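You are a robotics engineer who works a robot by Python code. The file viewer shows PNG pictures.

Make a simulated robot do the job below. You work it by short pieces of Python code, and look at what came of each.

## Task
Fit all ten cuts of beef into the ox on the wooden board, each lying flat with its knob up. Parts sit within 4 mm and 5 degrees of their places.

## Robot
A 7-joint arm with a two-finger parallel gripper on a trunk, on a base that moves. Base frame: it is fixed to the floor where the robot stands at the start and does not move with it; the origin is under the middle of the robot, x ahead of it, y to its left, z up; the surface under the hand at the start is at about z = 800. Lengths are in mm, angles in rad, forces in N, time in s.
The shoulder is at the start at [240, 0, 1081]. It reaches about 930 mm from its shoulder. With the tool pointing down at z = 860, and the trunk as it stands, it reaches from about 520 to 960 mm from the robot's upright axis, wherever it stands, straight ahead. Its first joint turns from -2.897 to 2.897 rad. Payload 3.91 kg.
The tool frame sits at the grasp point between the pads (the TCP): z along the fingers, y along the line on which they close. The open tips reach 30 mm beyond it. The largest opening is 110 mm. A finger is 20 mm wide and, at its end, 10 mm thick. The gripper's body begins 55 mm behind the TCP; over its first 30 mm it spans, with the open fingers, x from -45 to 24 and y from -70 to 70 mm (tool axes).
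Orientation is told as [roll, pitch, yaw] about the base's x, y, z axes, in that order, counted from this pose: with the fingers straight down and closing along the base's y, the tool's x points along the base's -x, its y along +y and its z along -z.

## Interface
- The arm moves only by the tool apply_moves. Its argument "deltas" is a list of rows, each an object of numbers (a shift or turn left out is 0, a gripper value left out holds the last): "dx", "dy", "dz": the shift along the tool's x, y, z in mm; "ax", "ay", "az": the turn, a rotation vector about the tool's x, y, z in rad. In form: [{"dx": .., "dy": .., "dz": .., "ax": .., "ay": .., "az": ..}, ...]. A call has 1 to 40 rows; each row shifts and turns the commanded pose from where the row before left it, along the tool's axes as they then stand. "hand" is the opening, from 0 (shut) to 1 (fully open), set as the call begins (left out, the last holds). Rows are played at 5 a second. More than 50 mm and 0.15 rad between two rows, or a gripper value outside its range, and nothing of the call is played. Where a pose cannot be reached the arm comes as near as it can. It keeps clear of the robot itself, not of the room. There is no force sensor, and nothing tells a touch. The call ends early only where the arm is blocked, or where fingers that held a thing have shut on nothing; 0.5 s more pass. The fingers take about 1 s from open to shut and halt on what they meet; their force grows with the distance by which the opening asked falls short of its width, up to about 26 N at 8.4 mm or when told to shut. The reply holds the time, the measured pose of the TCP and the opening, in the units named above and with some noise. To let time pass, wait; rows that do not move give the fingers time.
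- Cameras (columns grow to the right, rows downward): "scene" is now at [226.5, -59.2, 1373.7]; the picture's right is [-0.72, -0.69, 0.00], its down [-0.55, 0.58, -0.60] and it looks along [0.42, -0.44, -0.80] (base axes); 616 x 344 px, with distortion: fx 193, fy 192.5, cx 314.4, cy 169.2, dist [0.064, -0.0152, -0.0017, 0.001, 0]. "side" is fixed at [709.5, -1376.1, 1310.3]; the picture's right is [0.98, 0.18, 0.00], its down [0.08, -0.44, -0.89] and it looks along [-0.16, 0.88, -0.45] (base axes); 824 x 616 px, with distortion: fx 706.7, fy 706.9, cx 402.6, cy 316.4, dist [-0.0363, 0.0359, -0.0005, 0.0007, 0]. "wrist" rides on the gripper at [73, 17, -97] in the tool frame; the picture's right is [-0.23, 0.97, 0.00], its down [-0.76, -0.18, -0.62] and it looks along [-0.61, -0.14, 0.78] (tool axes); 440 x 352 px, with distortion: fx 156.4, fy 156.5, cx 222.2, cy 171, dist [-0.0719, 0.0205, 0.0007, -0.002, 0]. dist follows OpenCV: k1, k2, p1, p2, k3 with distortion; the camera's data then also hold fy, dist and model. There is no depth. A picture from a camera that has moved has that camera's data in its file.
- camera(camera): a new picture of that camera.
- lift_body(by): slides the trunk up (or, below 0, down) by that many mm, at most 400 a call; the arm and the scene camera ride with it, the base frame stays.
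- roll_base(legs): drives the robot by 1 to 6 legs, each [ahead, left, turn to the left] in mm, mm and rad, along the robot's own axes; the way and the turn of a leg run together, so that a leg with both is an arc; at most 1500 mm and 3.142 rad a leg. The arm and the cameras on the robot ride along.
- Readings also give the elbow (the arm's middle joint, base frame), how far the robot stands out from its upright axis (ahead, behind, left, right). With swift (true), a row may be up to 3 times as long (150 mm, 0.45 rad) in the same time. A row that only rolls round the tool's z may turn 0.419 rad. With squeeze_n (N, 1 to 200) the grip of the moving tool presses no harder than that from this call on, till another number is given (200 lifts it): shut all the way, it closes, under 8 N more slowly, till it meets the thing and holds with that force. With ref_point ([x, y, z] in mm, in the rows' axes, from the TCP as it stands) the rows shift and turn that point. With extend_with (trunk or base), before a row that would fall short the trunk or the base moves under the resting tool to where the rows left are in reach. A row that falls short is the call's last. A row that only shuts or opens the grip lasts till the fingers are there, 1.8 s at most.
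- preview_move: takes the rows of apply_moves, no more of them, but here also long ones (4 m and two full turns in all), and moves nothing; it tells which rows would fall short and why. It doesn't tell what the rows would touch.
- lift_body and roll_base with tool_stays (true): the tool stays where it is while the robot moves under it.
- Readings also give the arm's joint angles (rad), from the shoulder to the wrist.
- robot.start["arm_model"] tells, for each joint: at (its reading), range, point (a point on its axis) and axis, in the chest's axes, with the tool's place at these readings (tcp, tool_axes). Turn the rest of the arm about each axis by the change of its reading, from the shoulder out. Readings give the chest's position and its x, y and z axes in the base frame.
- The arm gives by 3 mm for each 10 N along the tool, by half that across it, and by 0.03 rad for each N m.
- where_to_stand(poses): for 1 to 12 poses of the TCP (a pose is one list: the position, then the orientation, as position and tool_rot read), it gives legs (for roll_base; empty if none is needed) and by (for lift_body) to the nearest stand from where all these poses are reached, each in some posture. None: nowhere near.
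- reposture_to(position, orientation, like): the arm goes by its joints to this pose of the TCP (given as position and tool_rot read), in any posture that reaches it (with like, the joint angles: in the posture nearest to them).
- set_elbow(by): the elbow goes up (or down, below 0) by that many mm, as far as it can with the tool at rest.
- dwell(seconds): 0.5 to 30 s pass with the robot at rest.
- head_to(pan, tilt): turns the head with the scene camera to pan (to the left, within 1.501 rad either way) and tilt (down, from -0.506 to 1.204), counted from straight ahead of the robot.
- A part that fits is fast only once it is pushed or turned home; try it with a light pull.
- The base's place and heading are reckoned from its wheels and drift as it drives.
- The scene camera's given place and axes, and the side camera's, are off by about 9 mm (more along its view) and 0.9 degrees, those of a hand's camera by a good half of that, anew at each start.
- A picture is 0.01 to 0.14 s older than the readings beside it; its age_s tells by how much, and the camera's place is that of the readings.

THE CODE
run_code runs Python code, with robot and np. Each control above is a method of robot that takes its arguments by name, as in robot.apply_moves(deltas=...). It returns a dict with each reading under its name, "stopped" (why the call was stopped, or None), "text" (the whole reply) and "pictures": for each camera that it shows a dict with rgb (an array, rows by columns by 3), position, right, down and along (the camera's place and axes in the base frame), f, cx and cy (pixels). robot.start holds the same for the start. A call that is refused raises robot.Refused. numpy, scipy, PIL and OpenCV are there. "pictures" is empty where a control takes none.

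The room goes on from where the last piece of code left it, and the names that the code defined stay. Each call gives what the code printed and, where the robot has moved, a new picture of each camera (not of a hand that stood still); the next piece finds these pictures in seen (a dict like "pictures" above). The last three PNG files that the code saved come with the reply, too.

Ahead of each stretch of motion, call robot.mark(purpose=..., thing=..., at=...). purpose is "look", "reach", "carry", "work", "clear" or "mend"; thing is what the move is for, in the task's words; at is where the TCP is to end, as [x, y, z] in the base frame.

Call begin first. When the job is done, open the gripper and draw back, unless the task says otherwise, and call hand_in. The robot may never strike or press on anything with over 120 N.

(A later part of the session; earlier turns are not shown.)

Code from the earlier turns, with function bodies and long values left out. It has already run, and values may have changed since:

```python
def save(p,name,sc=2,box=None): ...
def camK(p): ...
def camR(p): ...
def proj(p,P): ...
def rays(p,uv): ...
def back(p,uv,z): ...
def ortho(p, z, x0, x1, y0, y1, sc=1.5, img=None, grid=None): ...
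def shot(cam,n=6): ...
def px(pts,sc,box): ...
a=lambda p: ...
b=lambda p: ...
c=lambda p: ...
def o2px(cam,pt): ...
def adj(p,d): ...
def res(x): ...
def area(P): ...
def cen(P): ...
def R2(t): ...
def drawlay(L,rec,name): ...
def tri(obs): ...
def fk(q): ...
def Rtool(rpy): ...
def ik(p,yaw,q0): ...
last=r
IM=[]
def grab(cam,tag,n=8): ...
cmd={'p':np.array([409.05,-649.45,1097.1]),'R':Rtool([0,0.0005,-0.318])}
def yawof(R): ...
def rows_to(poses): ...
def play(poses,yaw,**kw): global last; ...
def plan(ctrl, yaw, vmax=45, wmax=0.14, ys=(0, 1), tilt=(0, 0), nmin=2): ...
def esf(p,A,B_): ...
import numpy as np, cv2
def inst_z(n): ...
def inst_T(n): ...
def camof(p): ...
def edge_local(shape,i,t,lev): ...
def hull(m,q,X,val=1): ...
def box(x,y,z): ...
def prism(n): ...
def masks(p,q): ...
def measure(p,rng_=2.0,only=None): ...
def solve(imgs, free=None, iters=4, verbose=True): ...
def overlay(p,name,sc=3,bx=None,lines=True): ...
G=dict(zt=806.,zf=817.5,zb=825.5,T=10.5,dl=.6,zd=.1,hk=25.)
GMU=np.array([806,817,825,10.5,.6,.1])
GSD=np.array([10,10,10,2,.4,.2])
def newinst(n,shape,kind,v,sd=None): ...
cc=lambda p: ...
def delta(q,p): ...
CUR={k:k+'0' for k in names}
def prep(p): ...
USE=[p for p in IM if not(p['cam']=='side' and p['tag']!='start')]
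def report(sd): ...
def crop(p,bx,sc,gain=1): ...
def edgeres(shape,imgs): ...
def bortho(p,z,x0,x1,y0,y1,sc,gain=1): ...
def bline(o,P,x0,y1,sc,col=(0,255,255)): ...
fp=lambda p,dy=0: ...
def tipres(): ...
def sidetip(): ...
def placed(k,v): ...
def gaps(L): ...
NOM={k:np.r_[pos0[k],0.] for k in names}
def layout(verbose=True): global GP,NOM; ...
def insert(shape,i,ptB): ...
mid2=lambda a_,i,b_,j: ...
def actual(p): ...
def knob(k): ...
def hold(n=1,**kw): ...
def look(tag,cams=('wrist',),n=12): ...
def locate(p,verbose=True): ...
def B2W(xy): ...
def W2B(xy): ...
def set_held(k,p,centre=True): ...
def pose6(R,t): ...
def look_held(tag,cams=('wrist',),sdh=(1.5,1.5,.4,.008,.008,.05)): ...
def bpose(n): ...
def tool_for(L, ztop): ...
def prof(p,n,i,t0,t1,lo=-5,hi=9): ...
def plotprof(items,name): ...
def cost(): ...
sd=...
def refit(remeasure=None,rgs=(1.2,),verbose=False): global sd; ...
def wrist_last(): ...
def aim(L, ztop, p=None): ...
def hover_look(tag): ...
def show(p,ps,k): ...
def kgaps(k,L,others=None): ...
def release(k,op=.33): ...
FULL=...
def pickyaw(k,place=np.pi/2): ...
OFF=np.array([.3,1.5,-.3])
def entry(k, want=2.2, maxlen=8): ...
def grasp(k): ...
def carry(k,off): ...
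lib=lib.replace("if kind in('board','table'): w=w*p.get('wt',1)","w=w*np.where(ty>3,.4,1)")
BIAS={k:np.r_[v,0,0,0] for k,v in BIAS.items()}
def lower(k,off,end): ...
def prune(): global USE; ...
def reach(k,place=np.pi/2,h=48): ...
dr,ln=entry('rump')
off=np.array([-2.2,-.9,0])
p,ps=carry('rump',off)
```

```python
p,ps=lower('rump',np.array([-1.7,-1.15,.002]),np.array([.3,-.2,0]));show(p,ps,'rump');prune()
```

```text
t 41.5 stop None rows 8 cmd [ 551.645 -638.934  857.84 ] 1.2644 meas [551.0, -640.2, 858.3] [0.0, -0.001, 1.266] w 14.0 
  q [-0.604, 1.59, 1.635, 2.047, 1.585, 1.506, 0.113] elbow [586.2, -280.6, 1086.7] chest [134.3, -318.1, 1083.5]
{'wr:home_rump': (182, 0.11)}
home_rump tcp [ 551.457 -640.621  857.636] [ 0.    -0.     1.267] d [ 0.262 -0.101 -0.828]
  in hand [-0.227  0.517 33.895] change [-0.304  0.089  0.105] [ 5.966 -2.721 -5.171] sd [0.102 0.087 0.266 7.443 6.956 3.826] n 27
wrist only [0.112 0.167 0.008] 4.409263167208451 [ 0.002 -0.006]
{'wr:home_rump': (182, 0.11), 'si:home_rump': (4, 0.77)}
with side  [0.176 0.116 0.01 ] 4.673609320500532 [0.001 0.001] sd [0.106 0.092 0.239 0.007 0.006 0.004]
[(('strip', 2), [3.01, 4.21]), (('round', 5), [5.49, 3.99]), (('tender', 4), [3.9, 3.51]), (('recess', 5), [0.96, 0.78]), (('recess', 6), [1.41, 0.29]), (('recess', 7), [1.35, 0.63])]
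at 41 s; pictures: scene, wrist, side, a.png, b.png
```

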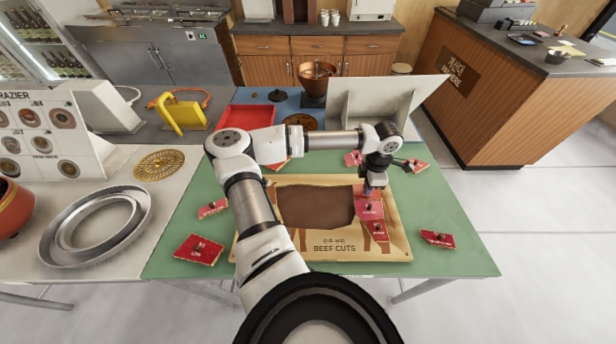

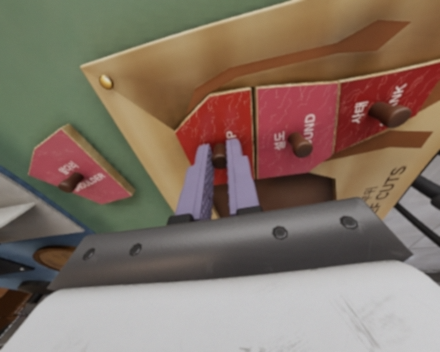

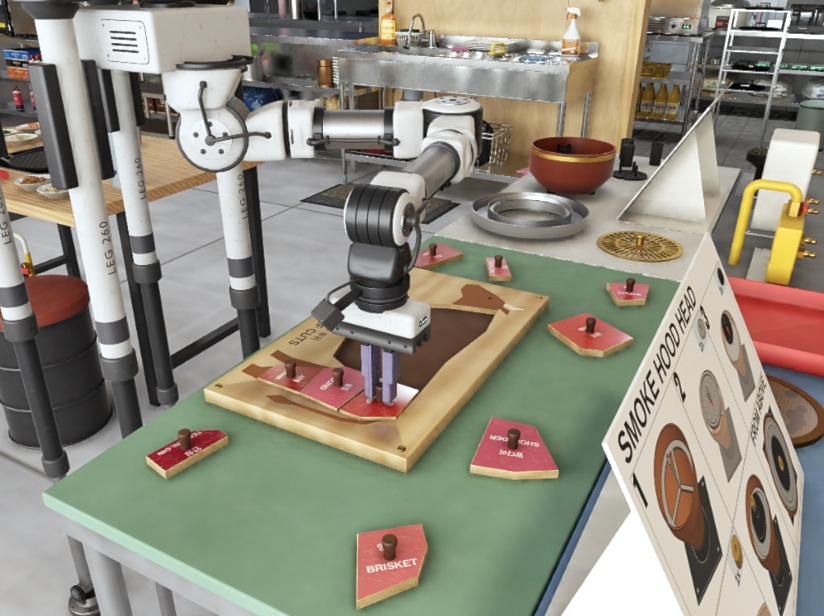

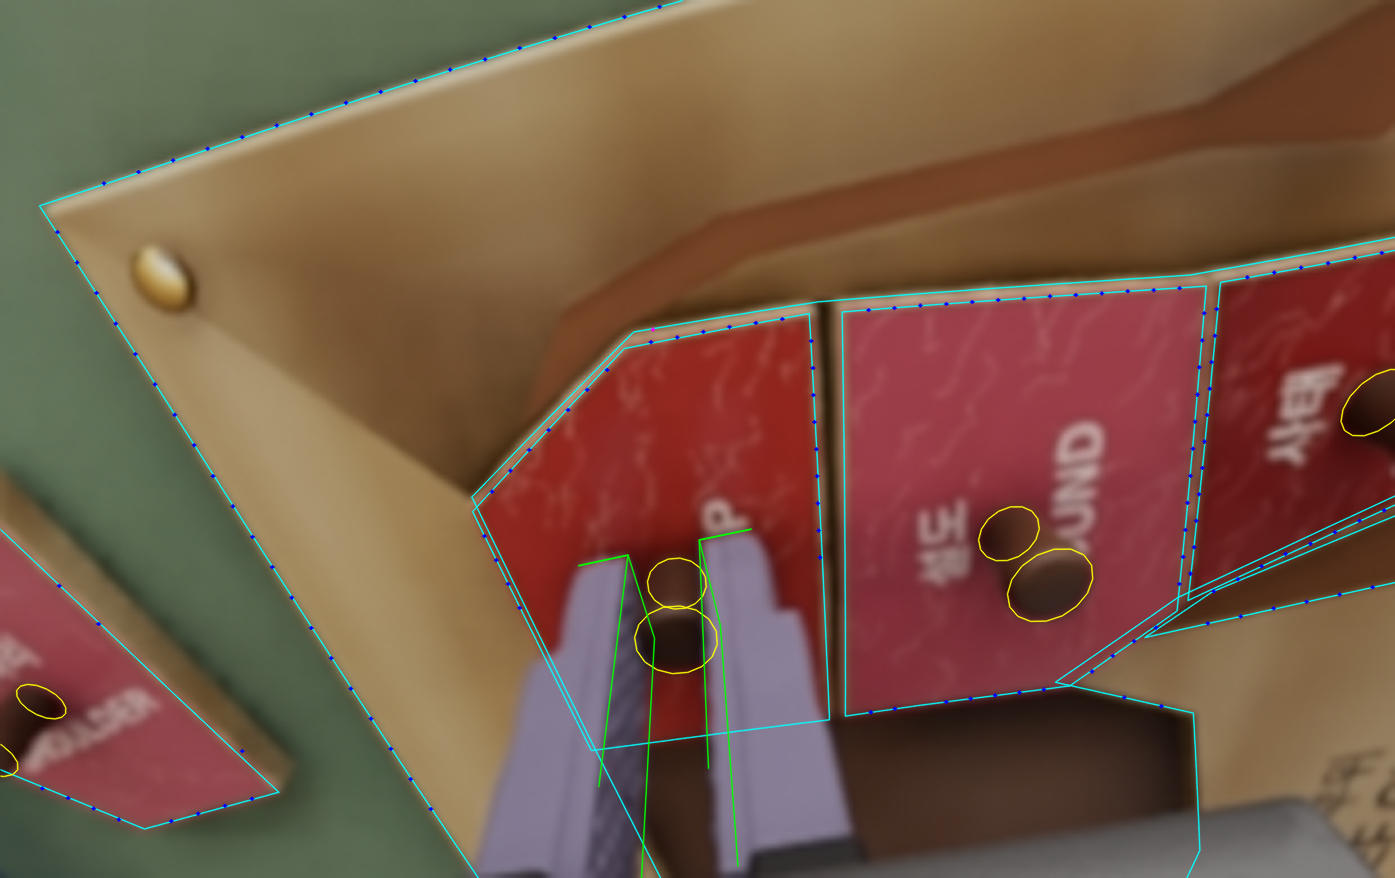

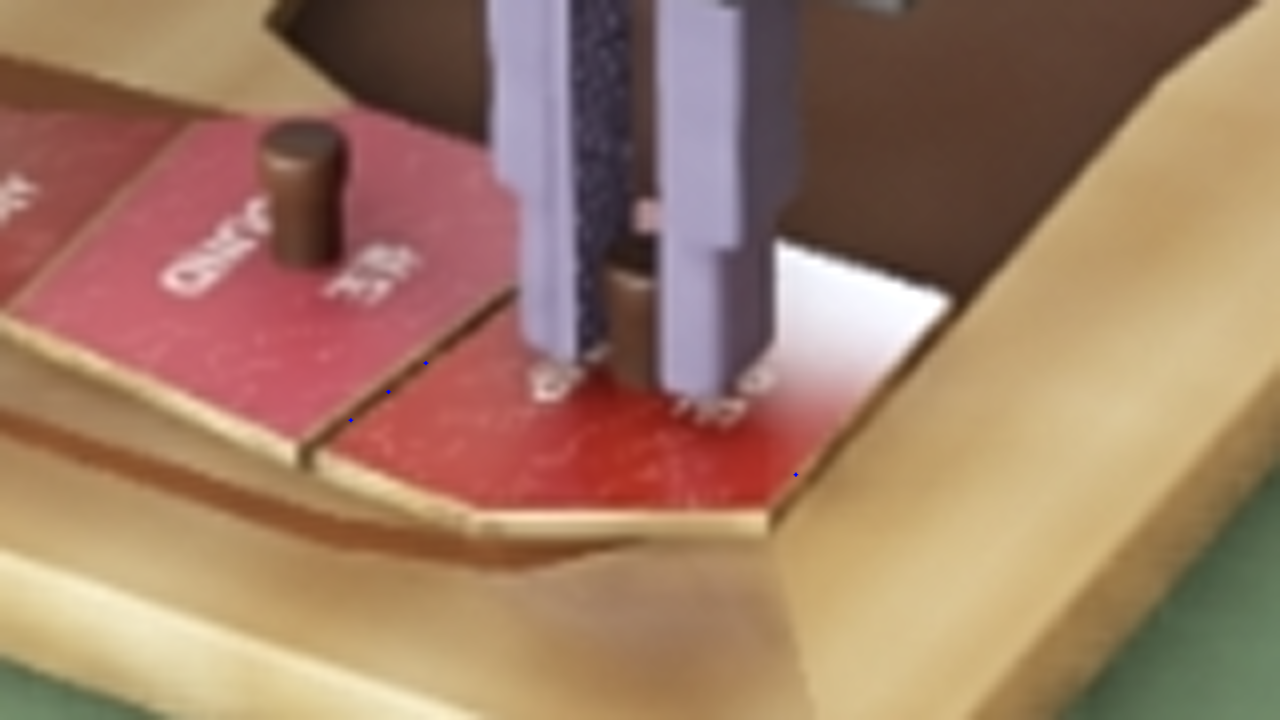

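```python
p,ps=release('rump')
p=reach('chuck',np.radians(50))
grasp('chuck');dr,ln=entry('chuck',2.6);p,ps=carry('chuck',dr*ln);show(p,ps,'chuck')
```

```text
t 42.2 stop None rows 1 cmd [ 551.645 -638.934  857.84 ] 1.2644 meas [551.1, -640.3, 858.3] [0.0, 0.0, 1.266] w 36.4 
  q [-0.604, 1.59, 1.635, 2.047, 1.585, 1.504, 0.113] elbow [585.2, -282.2, 1087.1] chest [134.3, -318.1, 1083.5]
{'wr:rel_rump': (176, 0.12), 'si:rel_rump': (11, 0.39)}
released rump [ 0.143 -0.175 -0.004] top over board 4.00376803755762 tilt [ 0.002 -0.009] sd [0.154 0.109 0.194 0.005 0.01  0.007] tcp [ 551.522 -640.691  857.629] [ 0.    -0.     1.267]
[(('strip', 2), [3.4, 4.1]), (('round', 5), [4.56, 4.28]), (('tender', 4), [3.47, 3.3]), (('recess', 5), [0.69, 1.43]), (('recess', 6), [1.33, 0.79]), (('recess', 7), [1.38, 1.05])]
t 46.1 stop None rows 17 cmd [ 894.527 -200.039  892.031] 2.4213 meas [894.8, -202.7, 892.5] [-0.003, 0.001, 2.423] w 36.4 
  q [-0.972, 1.616, 1.609, 0.878, 1.515, 1.569, 0.497] elbow [537.5, -158.7, 1094.2] chest [132.6, -317.4, 1080.7]
{'wr:pre_chuck': (74, 0.19)}
pre_chuck d [0.293 0.061 0.327] [-0.749 -2.968 -5.199] sd [0.105 0.176 0.206 1.506 0.692 0.577] tcp [ 895.258 -203.209  893.1  ] [-0.005  0.004  2.418]
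paint gaps wall, piece [1.03  3.108] rms 0.24112572539917068
t 47.7 stop None rows 3 cmd [ 893.437 -198.393  843.509] 2.4213 meas [894.1, -198.3, 844.2] [-0.005, 0.001, 2.423] w 36.4 
  q [-0.977, 1.553, 1.641, 0.88, 1.545, 1.503, 0.501] elbow [536.3, -155.7, 1071.7] chest [132.6, -317.3, 1080.7]
{'wr:at_chuck': (83, 0.25)}
at_chuck d [ 0.646 -0.104  0.269] [-3.922 -0.878 -5.933] sd [0.067 0.106 0.151 1.299 0.534 0.635] tcp [ 894.84  -199.192  844.311] [-0.003  0.004  2.417]
off knob [ 0.866  2.335 -0.045]
t 49.6 stop None rows 1 cmd [ 893.437 -198.393  843.509] 2.4213 meas [894.2, -198.5, 844.2] [-0.001, 0.003, 2.422] w 13.6 
  q [-0.977, 1.552, 1.639, 0.874, 1.539, 1.504, 0.508] elbow [534.6, -156.8, 1070.4] chest [132.6, -317.3, 1080.7]
entry chuck 325 0.69 3.8
t 54.1 stop None rows 21 cmd [ 636.168 -373.628  870.371] 0.5597 meas [635.8, -373.4, 871.0] [-0.005, 0.003, 0.563] w 13.6 
  q [-1.33, 1.583, 1.59, 2.142, 1.569, 1.541, 1.449] elbow [452.6, -60.5, 1082.6] chest [132.6, -317.3, 1080.5]
{'wr:hov_chuck': (144, 0.1)}
hov_chuck tcp [ 635.764 -374.309  870.767] [-0.006  0.002  0.562] d [-0.235 -0.796 -0.253]
  in hand [ 1.395  0.585 32.061] change [ 0.469  0.177 -1.391] [-3.409 -1.77   0.958] sd [0.082 0.055 0.199 4.962 5.71  2.368] n 47
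wrist only [ 2.891 -2.73   0.001] 19.383552221762784 [ 0.002 -0.004]
{'wr:hov_chuck': (144, 0.13), 'si:hov_chuck': (15, 0.31)}
with side  [ 2.63  -2.502  0.003] 18.874406668394045 [ 0.005 -0.003] sd [0.116 0.142 0.167 0.004 0.005 0.002]
paint gaps wall, piece [1.029 3.12 ] rms 0.24258104478717105
hover [ 2.281 -2.365  0.002] want [ 3.103 -2.173  0.   ] [(('loin', 2), [0.01, 1.18]), (('recess', 2), [3.48, 3.88]), (('shoulder', 2), [0.01, -0.02]), (('recess', 1), [2.66, 3.2])]
at place [(('loin', 2), [2.71, 3.81]), (('recess', 2), [0.74, 1.26]), (('shoulder', 2), [2.97, 3.03]), (('recess', 1), [0.79, 1.47])]
at 54 s; pictures: scene, wrist, side, c.png, a.png, b.png
```

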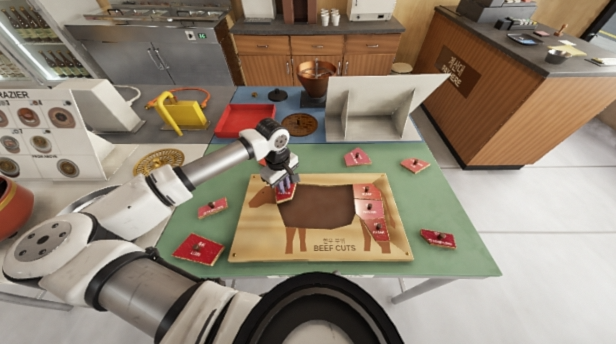

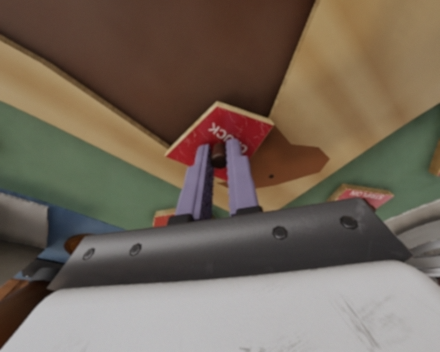

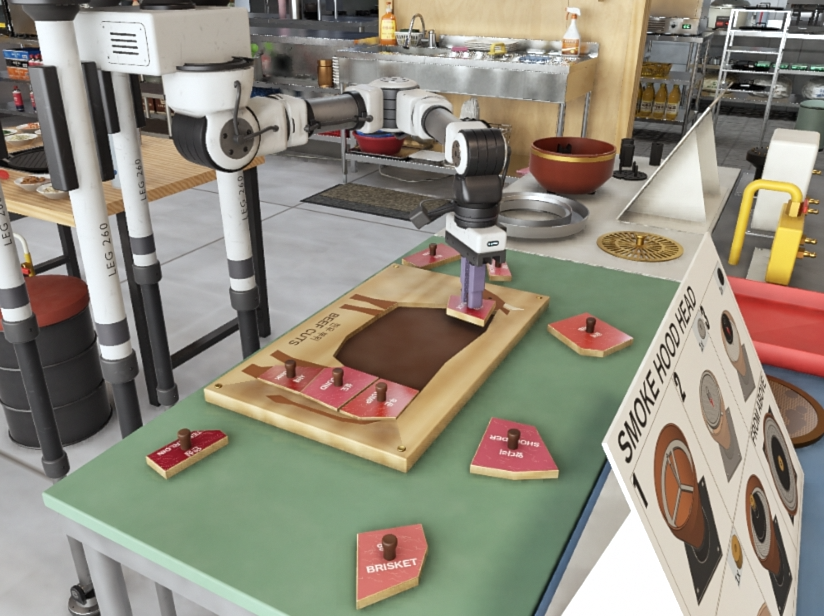

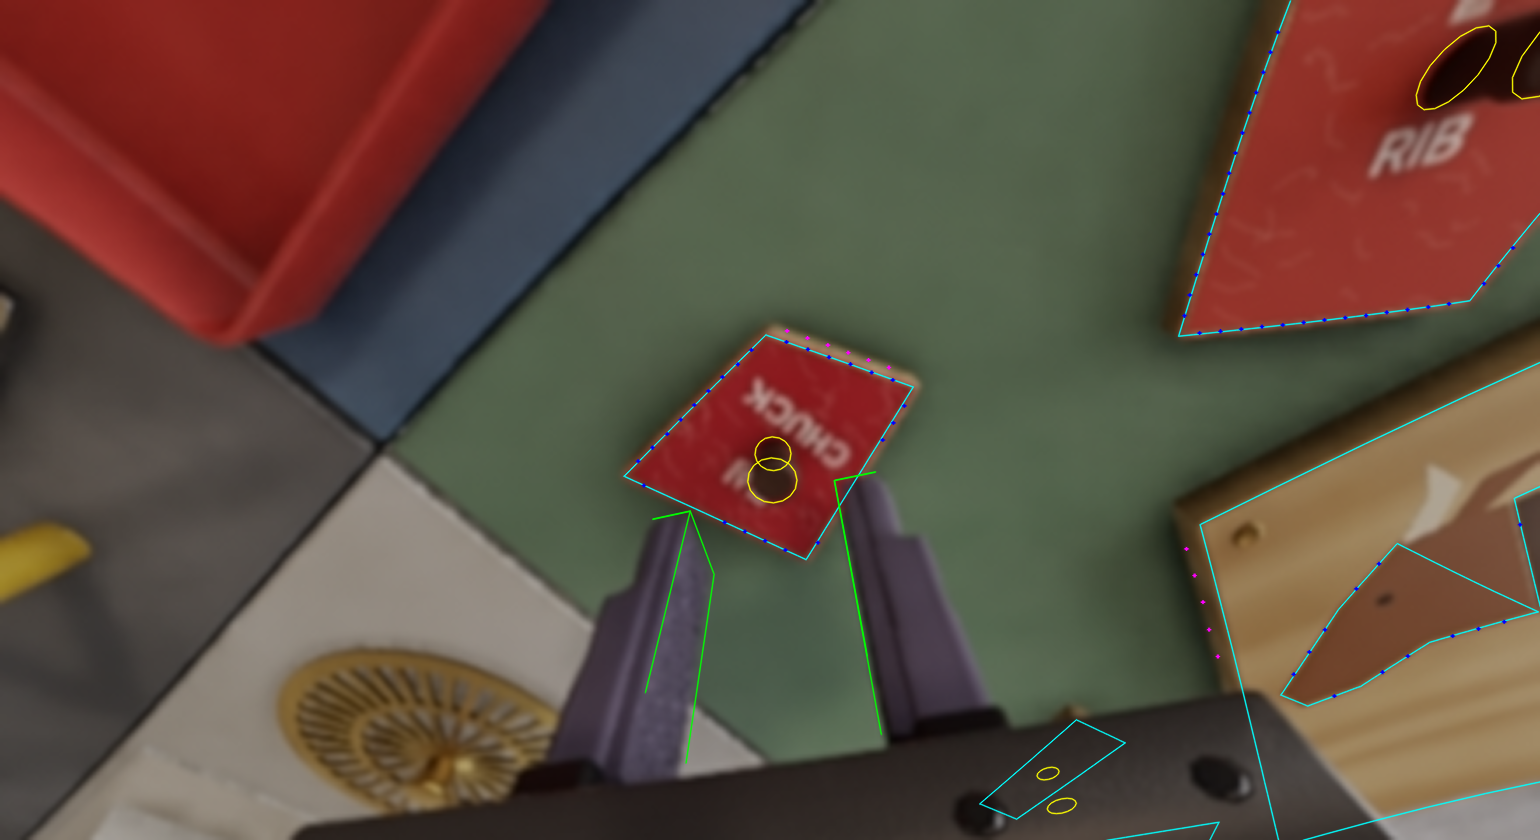

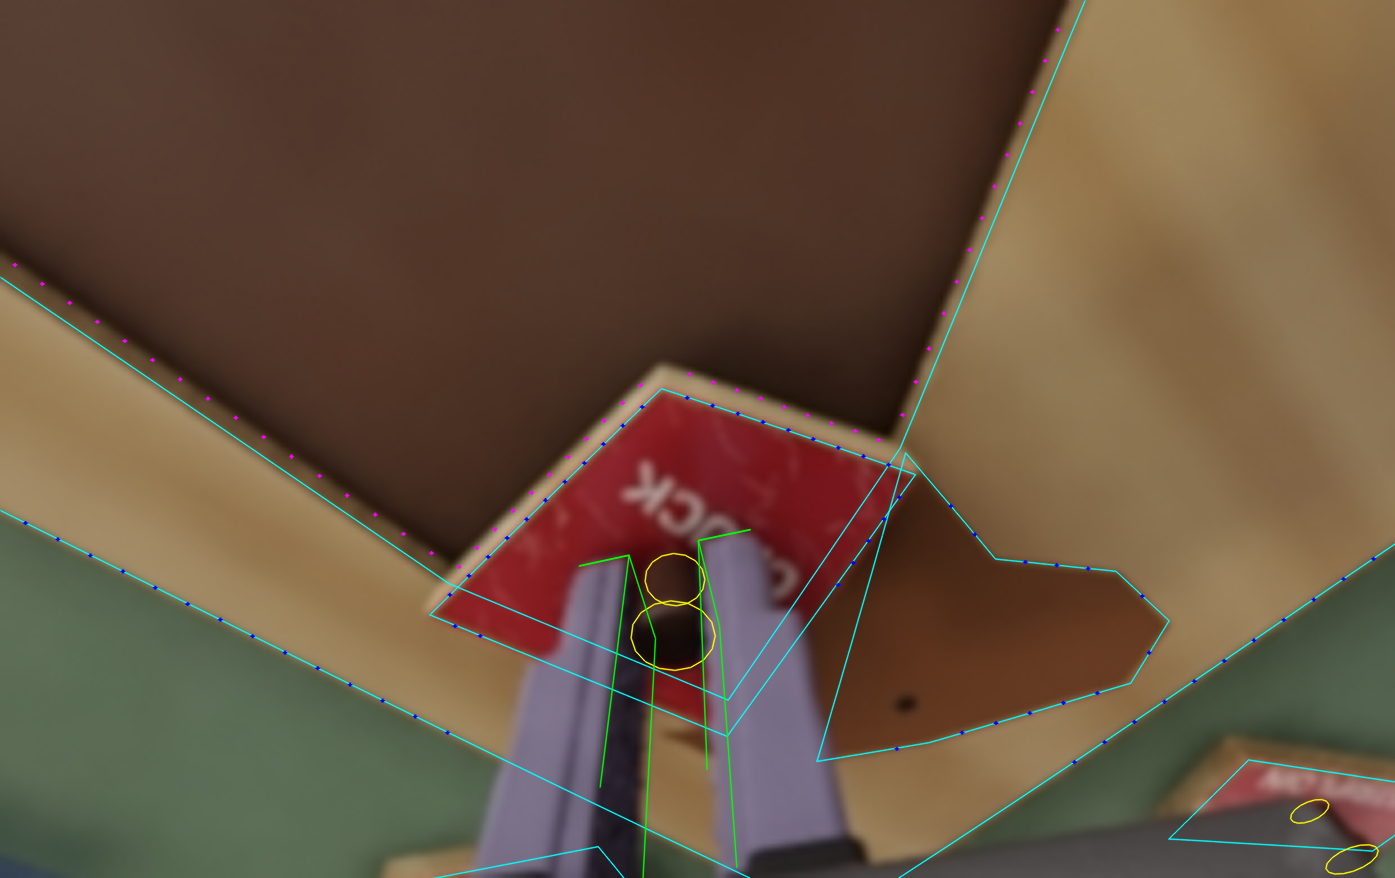

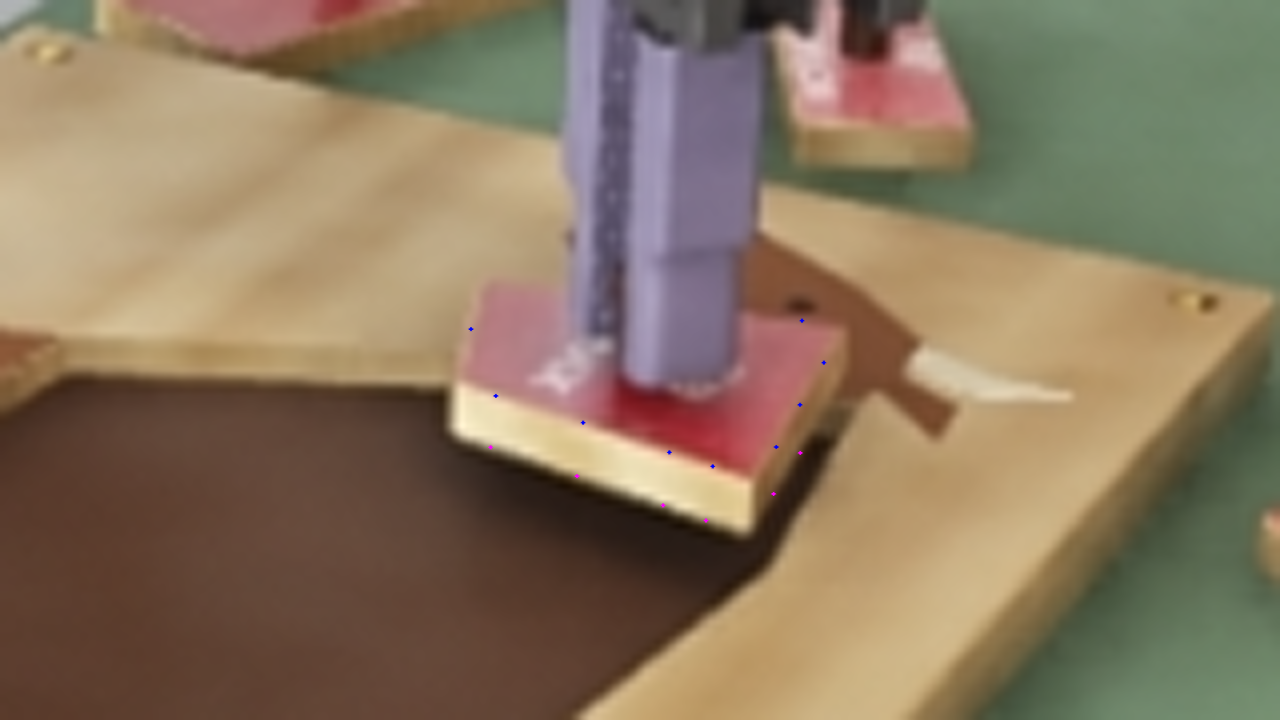

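```python
def lower(k,off,end):
    zg=camof([q for q in IM if q['tag']=='at_'+k][-1])['tcp'][2];tp,e=actual(wrist_last());zc=zg+12.0+.5*(cmd['p'][2]-tp[2])
    t1,yw=aim(NOM[k]+off,G['zb']+3.5);t2,yw2=aim(NOM[k]+end,G['zb']+3.5);print('z',t1[2],zc);t1[2]=zc+1.5;t2[2]=zc+.9
    c0=cmd['p'];Rw=Rtool([0,0,yw]);Rw2=Rtool([0,0,yw2])
    ps=[(np.r_[t1[:2],c0[2]-1.5],Rw)]+[(np.r_[t1[:2],z],Rw) for z in np.linspace(c0[2]-1.5,t1[2]+1,4)[1:]]
    ps+=[(t1+(t2-t1)*u,Rw2) for u in((.35,.75,1) if np.linalg.norm((t2-t1)[:2])>2 else (1,))]+[(t2-[0,0,1.5],Rw2)]
    r=play(ps,yw2);p,ps=hover_look('home_'+k);print(kgaps(k,bpose(CUR[k])));prune();return p,ps
p,ps=lower('chuck',dr*ln*.9,-dr*.5);show(p,ps,'chuck')
```

```text
z 855.1850264242581 856.4105532575157
t 56.1 stop None rows 8 cmd [ 639.671 -371.786  855.811] 0.558 meas [639.0, -371.9, 856.8] [-0.001, 0.001, 0.56] w 13.7 
  q [-1.326, 1.562, 1.614, 2.128, 1.602, 1.536, 1.464] elbow [450.9, -65.9, 1074.6] chest [134.1, -318.6, 1080.5]
{'wr:home_chuck': (144, 0.06)}
home_chuck tcp [ 639.506 -372.405  856.496] [-0.003  0.     0.557] d [ 0.384 -0.081 -0.046]
  in hand [ 1.355  0.262 32.621] change [ 0.036  0.    -0.035] [ -5.934   1.186 -11.134] sd [0.09  0.058 0.19  4.992 5.839 2.631] n 47
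wrist only [-0.303  0.44   0.007] 4.723481113593266 [0.01 0.  ]
{'wr:home_chuck': (144, 0.06), 'si:home_chuck': (12, 0.08)}
with side  [-0.293  0.402  0.007] 4.807058818007931 [0.008 0.001] sd [0.112 0.136 0.158 0.004 0.005 0.003]
[(('loin', 2), [2.93, 4.46]), (('recess', 2), [0.49, 0.55]), (('shoulder', 2), [3.54, 3.28]), (('recess', 1), [0.84, 1.04])]
at 56 s; pictures: scene, wrist, side, a.png, b.png
```

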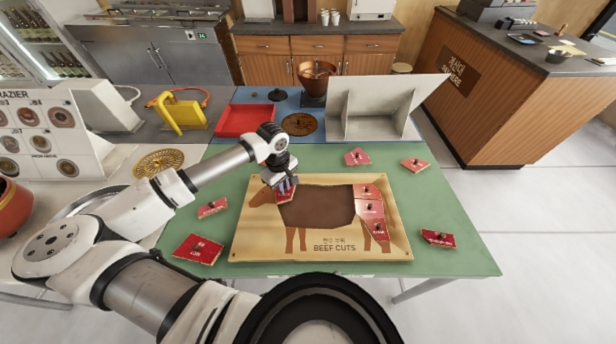

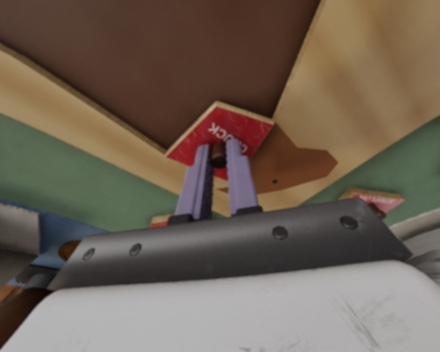

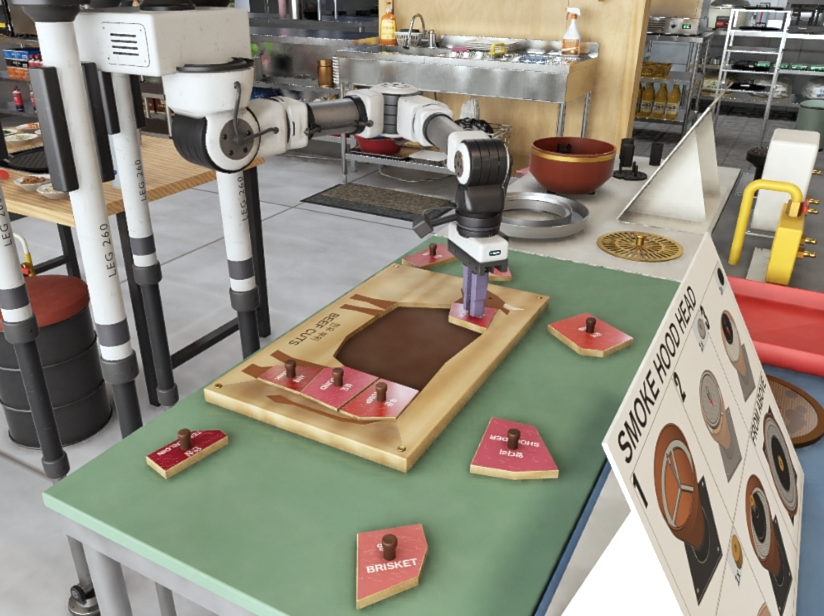

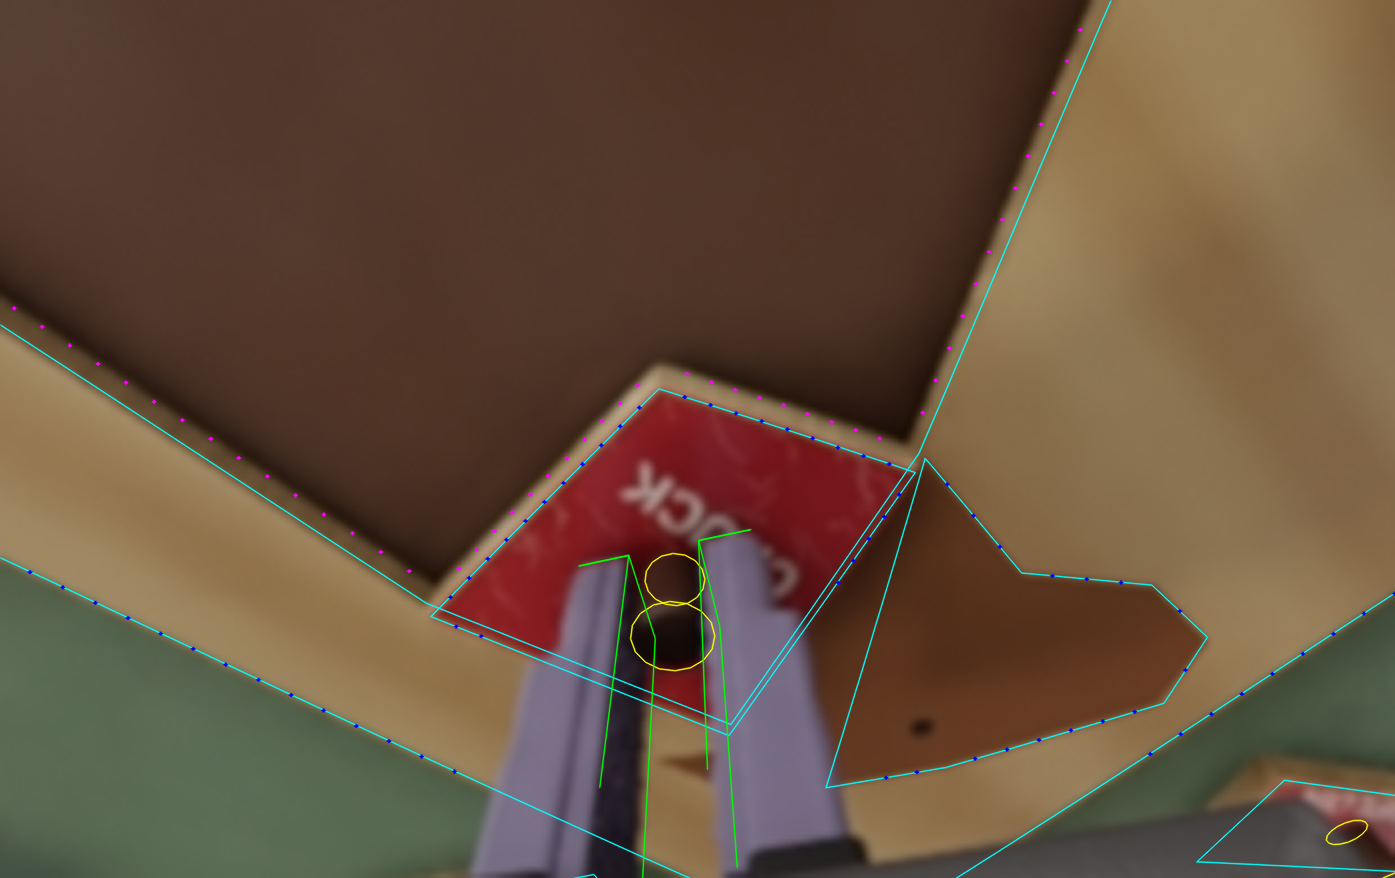

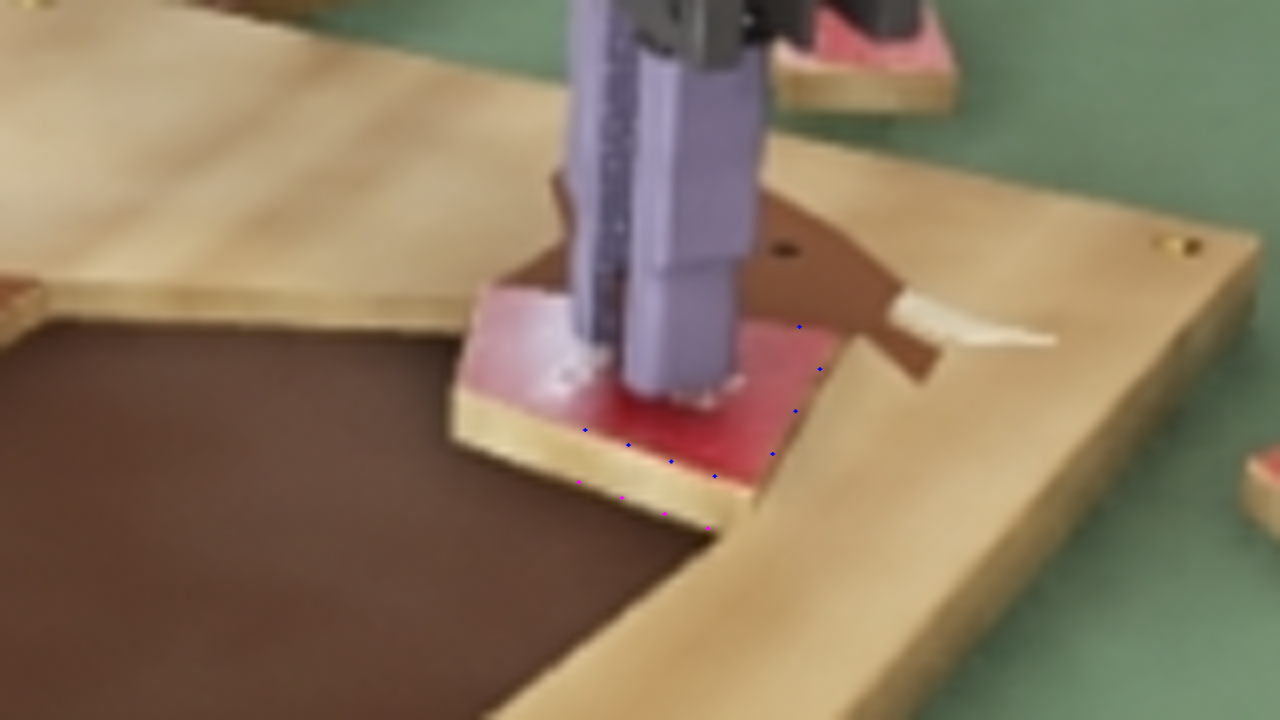

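```python
p,ps=release('chuck')
p=reach('loin',np.radians(75))
grasp('loin');dr,ln=entry('loin',2.4);p,ps=carry('loin',dr*ln);show(p,ps,'loin')
```

```text
t 56.9 stop None rows 1 cmd [ 639.671 -371.786  855.811] 0.558 meas [638.9, -371.9, 856.7] [-0.003, 0.001, 0.56] w 35.9 
  q [-1.326, 1.562, 1.614, 2.128, 1.602, 1.536, 1.464] elbow [450.9, -65.9, 1074.6] chest [134.1, -318.6, 1080.5]
{'wr:rel_chuck': (117, 0.07), 'si:rel_chuck': (5, 0.29)}
released chuck [-0.078 -0.088  0.014] top over board 4.655668023603539 tilt [0.023 0.003] sd [0.261 0.245 0.345 0.009 0.012 0.007] tcp [ 639.535 -372.369  856.383] [-0.004  0.     0.557]
[(('loin', 2), [2.46, 4.5]), (('recess', 2), [1.25, 0.74]), (('shoulder', 2), [3.11, 2.47]), (('recess', 1), [1.26, 0.9])]
t 60.1 stop None rows 10 cmd [ 534.946 -101.675  891.87 ] 0.7371 meas [534.1, -102.6, 893.3] [0.0, -0.001, 0.733] w 35.9 
  q [-2.053, 1.262, 1.353, 2.189, 1.709, 1.922, 2.014] elbow [209.8, -3.8, 978.3] chest [134.0, -317.1, 1080.9]
{'wr:pre_loin': (94, 0.26)}
pre_loin d [ 0.004  1.353 -1.013] [-0.76  -2.28  -1.179] sd [0.107 0.129 0.208 1.127 0.891 0.575] tcp [ 534.188 -101.32   892.071] [-0.002 -0.002  0.732]
paint gaps wall, piece [1.108 2.952] rms 0.22354156624217275
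t 60.9 stop None rows 3 cmd [ 535.486 -103.49   843.795] 0.7371 meas [535.1, -103.1, 858.1] [-0.002, 0.0, 0.739] w 35.9 
  q [-2.058, 1.124, 1.379, 2.19, 1.847, 1.97, 2.053] elbow [208.2, -21.8, 933.8] chest [134.1, -317.8, 1080.1]
{'wr:at_loin': (72, 0.11)}
at_loin d [-0.268 -0.26  -0.128] [-1.464 -1.937  0.582] sd [0.076 0.081 0.159 1.029 0.899 0.521] tcp [ 534.799 -103.761  857.803] [-0.004 -0.001  0.74 ]
off knob [ 0.41  -0.189 13.62 ]
Traceback (most recent call last):
  File "code33", line 4, in <module>
    grasp('loin');dr,ln=entry('loin',2.4);p,ps=carry('loin',dr*ln);show(p,ps,'loin')
    ~~~~~^^^^^^^^
  File "code26", line 15, in grasp
    p,=look('at_'+k);locate(p);USE.append(p);tp,e=actual(p);print('off knob',tp-tgt);assert np.abs(tp-tgt).max()<2.6
                                                                                            ^^^^^^^^^^^^^^^^^^^^^^^^
AssertionError
at 61 s; pictures: scene, wrist, side, c.png
```

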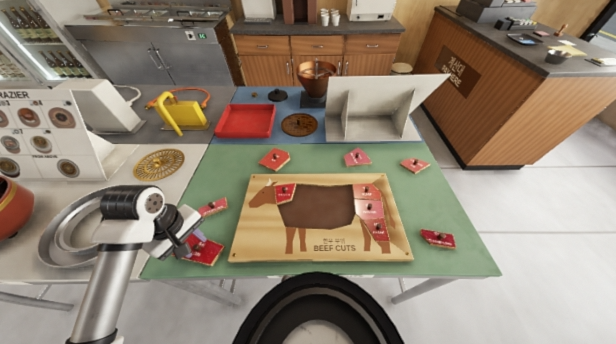

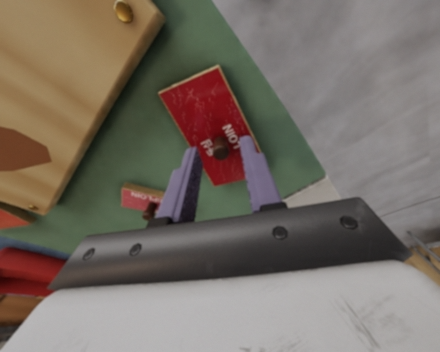

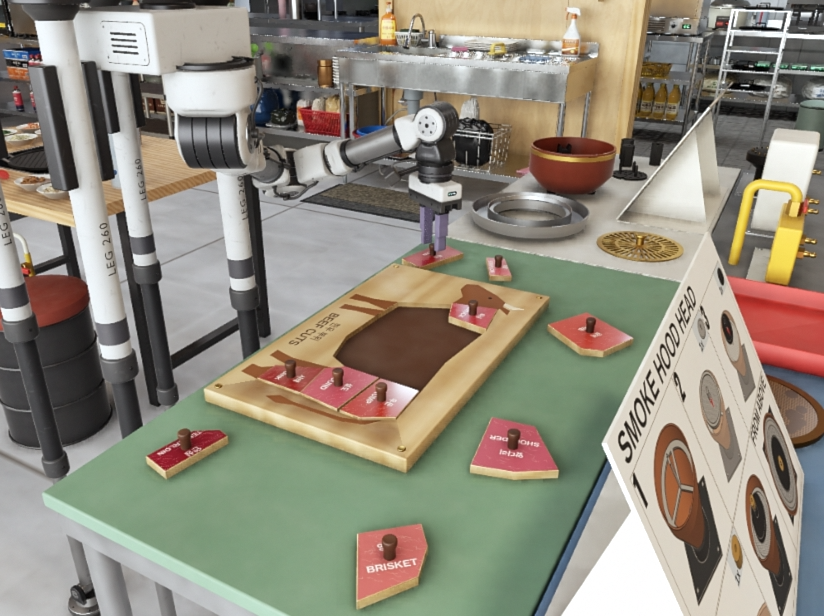

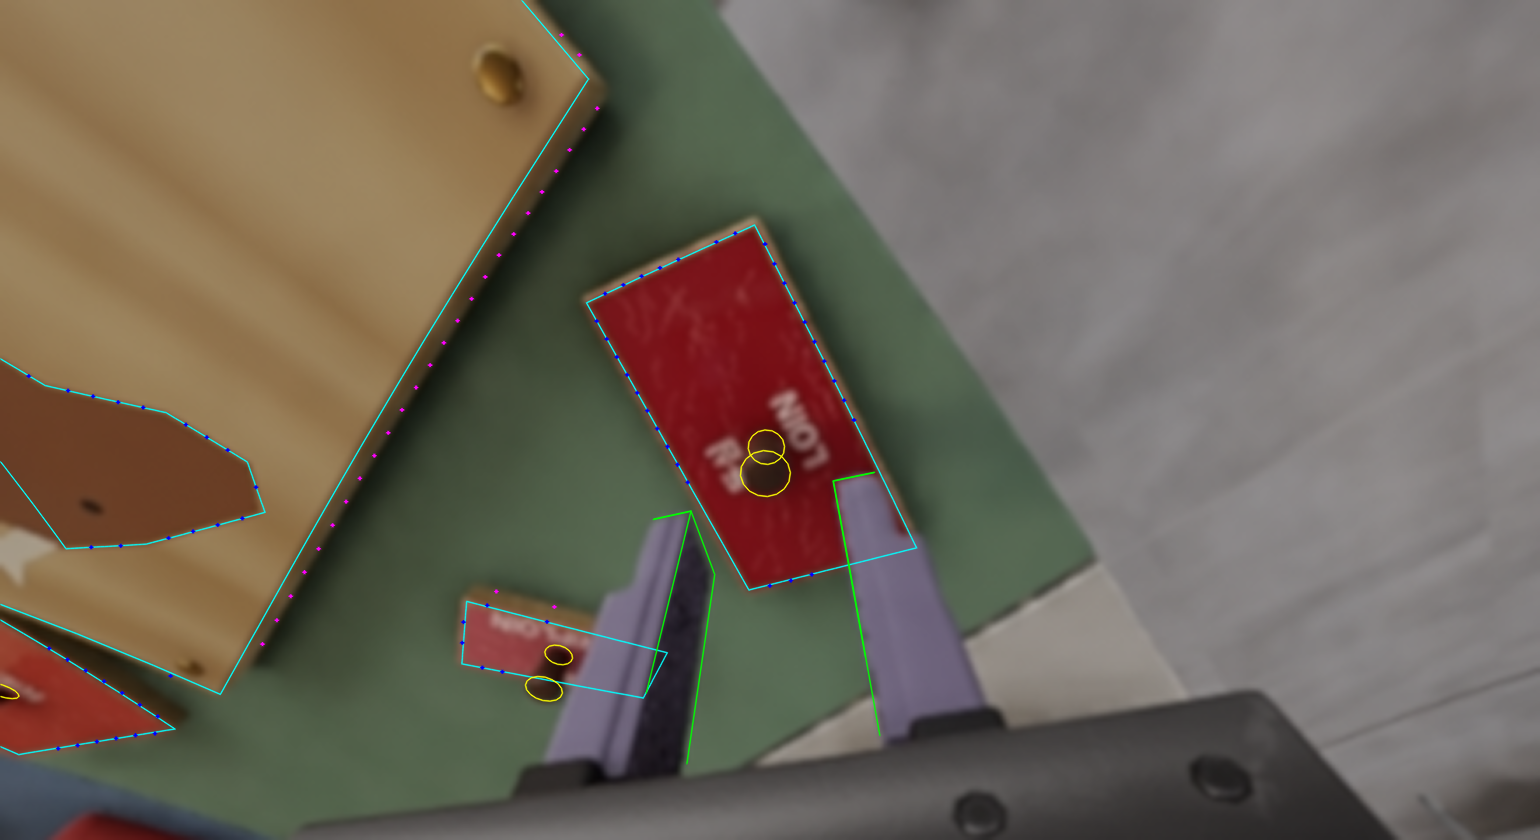

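```python
print(last['text'])
print(robot.preview_move(deltas=[dict(dz=7.),dict(dz=7.)])['text'])
print(robot.preview_move(deltas=[dict(dz=2.)]*7)['text'])
save(seen['side'],'a.png',4,(150,40,480,280))
```

```text
clock: 60.9
position: [535.1, -103.1, 858.1]
tool_rot: [-0.002, 0.0, 0.739]
width: 35.9
joint angles: [-2.058, 1.124, 1.379, 2.19, 1.847, 1.97, 2.053]
elbow: [208.2, -21.8, 933.8]
out of reach, approached as far as the arm can: row 3 (row 3: the arm would meet the robot's body; short by 12.0 mm and 0.0 rad)
joints allow a turn about the tool's z of: [0.0, 0.0]
trunk travel left (down, up): [-596.0, 87.0]
robot x, y, heading: [3.8, -276.6, -0.32]
stands out: [514.0, 340.0, 393.0, 340.0]
chest position: [134.1, -317.8, 1080.1]
chest axes: [[0.95, -0.3121, 0.0002], [0.3121, 0.95, 0.0], [-0.0002, 0.0, 1.0]]
head pan, tilt: [-0.002, 0.852]
would fall short: row 1, 2 (row 1: the arm would meet the robot's body; short by 7.0 mm and 0.0 rad; another posture of the arm reaches the last pose; with extend_with the robot looks for a place from which the rows are in reach)
every row is in reach
at 61 s; pictures: scene, wrist, side, a.png
```

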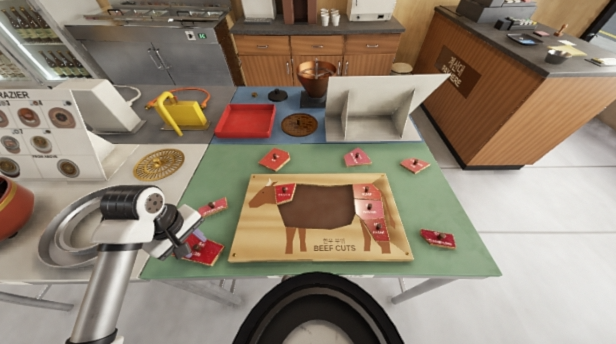

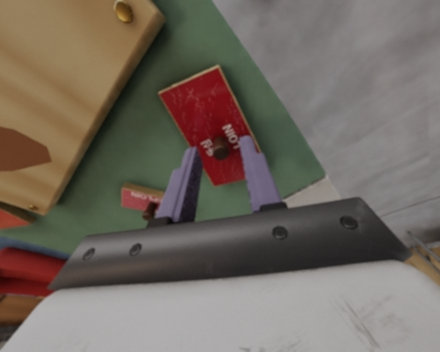

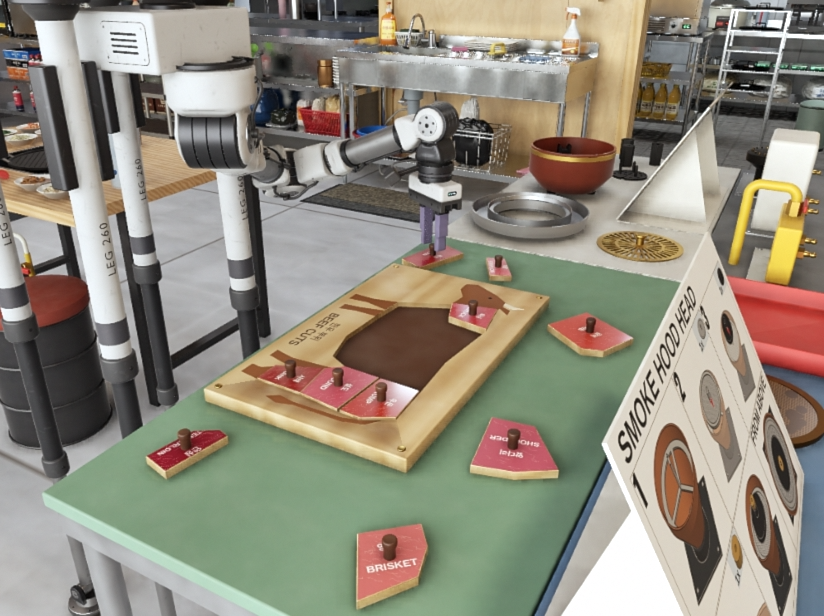

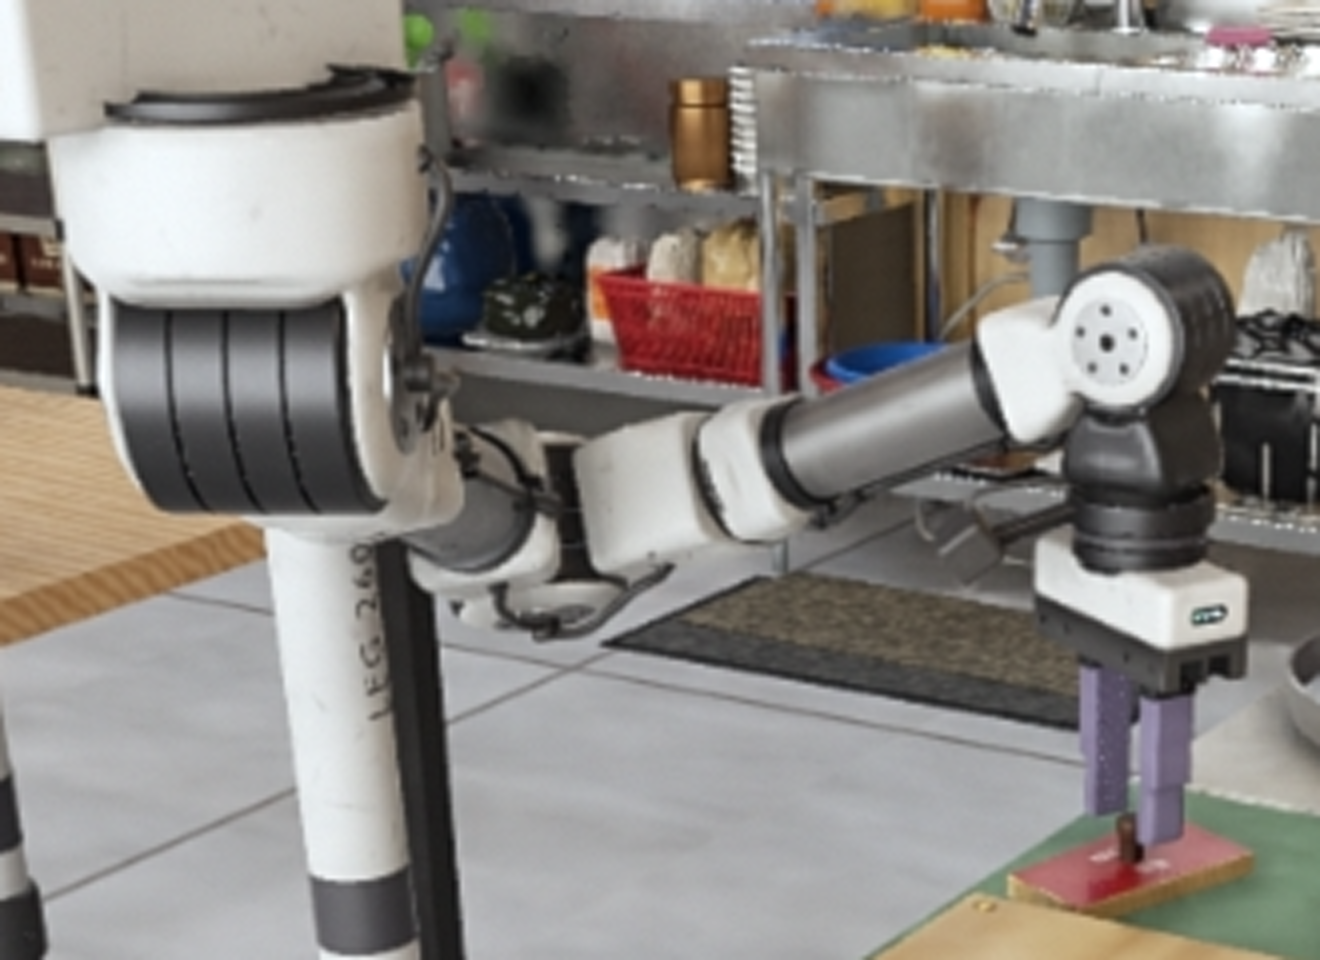

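```python
wrist_last()['tag']='short_loin'
r=robot.lift_body(by=-13.);last=r;print(r['text'])
cmd['p']=np.array(r['position'])+[.3,0,0]
p,=look('at_loin');locate(p);USE.append(p);tp,e=actual(p);print('off knob',tp-knob('loin')-[0,0,33.5])
set_held('loin',p);dr,ln=entry('loin',2.4)
tg,e=tool_for(NOM['loin']+dr*ln,G['zb']+17.4);c0=cmd['p']
print(robot.preview_move(deltas=rows_to(plan([c0+[0,0,60],c0+[0,0,90],np.r_[tg[:2],935],np.r_[tg[:2],915],tg],e[2],ys=(.15,.88))))['text'])
```

```text
clock: 61.8
position: [534.3, -102.9, 846.9]
tool_rot: [-0.002, 0.0, 0.739]
width: 35.9
joint angles: [-2.058, 1.126, 1.382, 2.19, 1.847, 1.967, 2.051]
elbow: [207.3, -21.0, 920.8]
out of reach, approached as far as the arm can: row 1 (row 1: the arm would meet the robot's body; short by 2.0 mm and 0.0 rad)
trunk travel left (down, up): [-584.0, 98.0]
robot x, y, heading: [3.8, -276.6, -0.32]
stands out: [514.0, 340.0, 393.0, 340.0]
chest position: [134.2, -318.2, 1069.6]
chest axes: [[0.95, -0.3121, 0.0], [0.3121, 0.95, 0.0], [0.0, 0.0, 1.0]]
head pan, tilt: [-0.002, 0.852]
{'wr:at_loin': (63, 0.09)}
at_loin d [ 0.476 -0.742 -0.185] [-1.424 -0.373  0.894] sd [0.071 0.071 0.141 0.976 0.92  0.53 ] tcp [ 534.997 -104.189  846.426] [-0.003  0.001  0.74 ]
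off knob [ 0.608 -0.617  2.243]
entry loin 307 0.73 3.3
every row is in reach
at 62 s; pictures: scene, wrist, side
```

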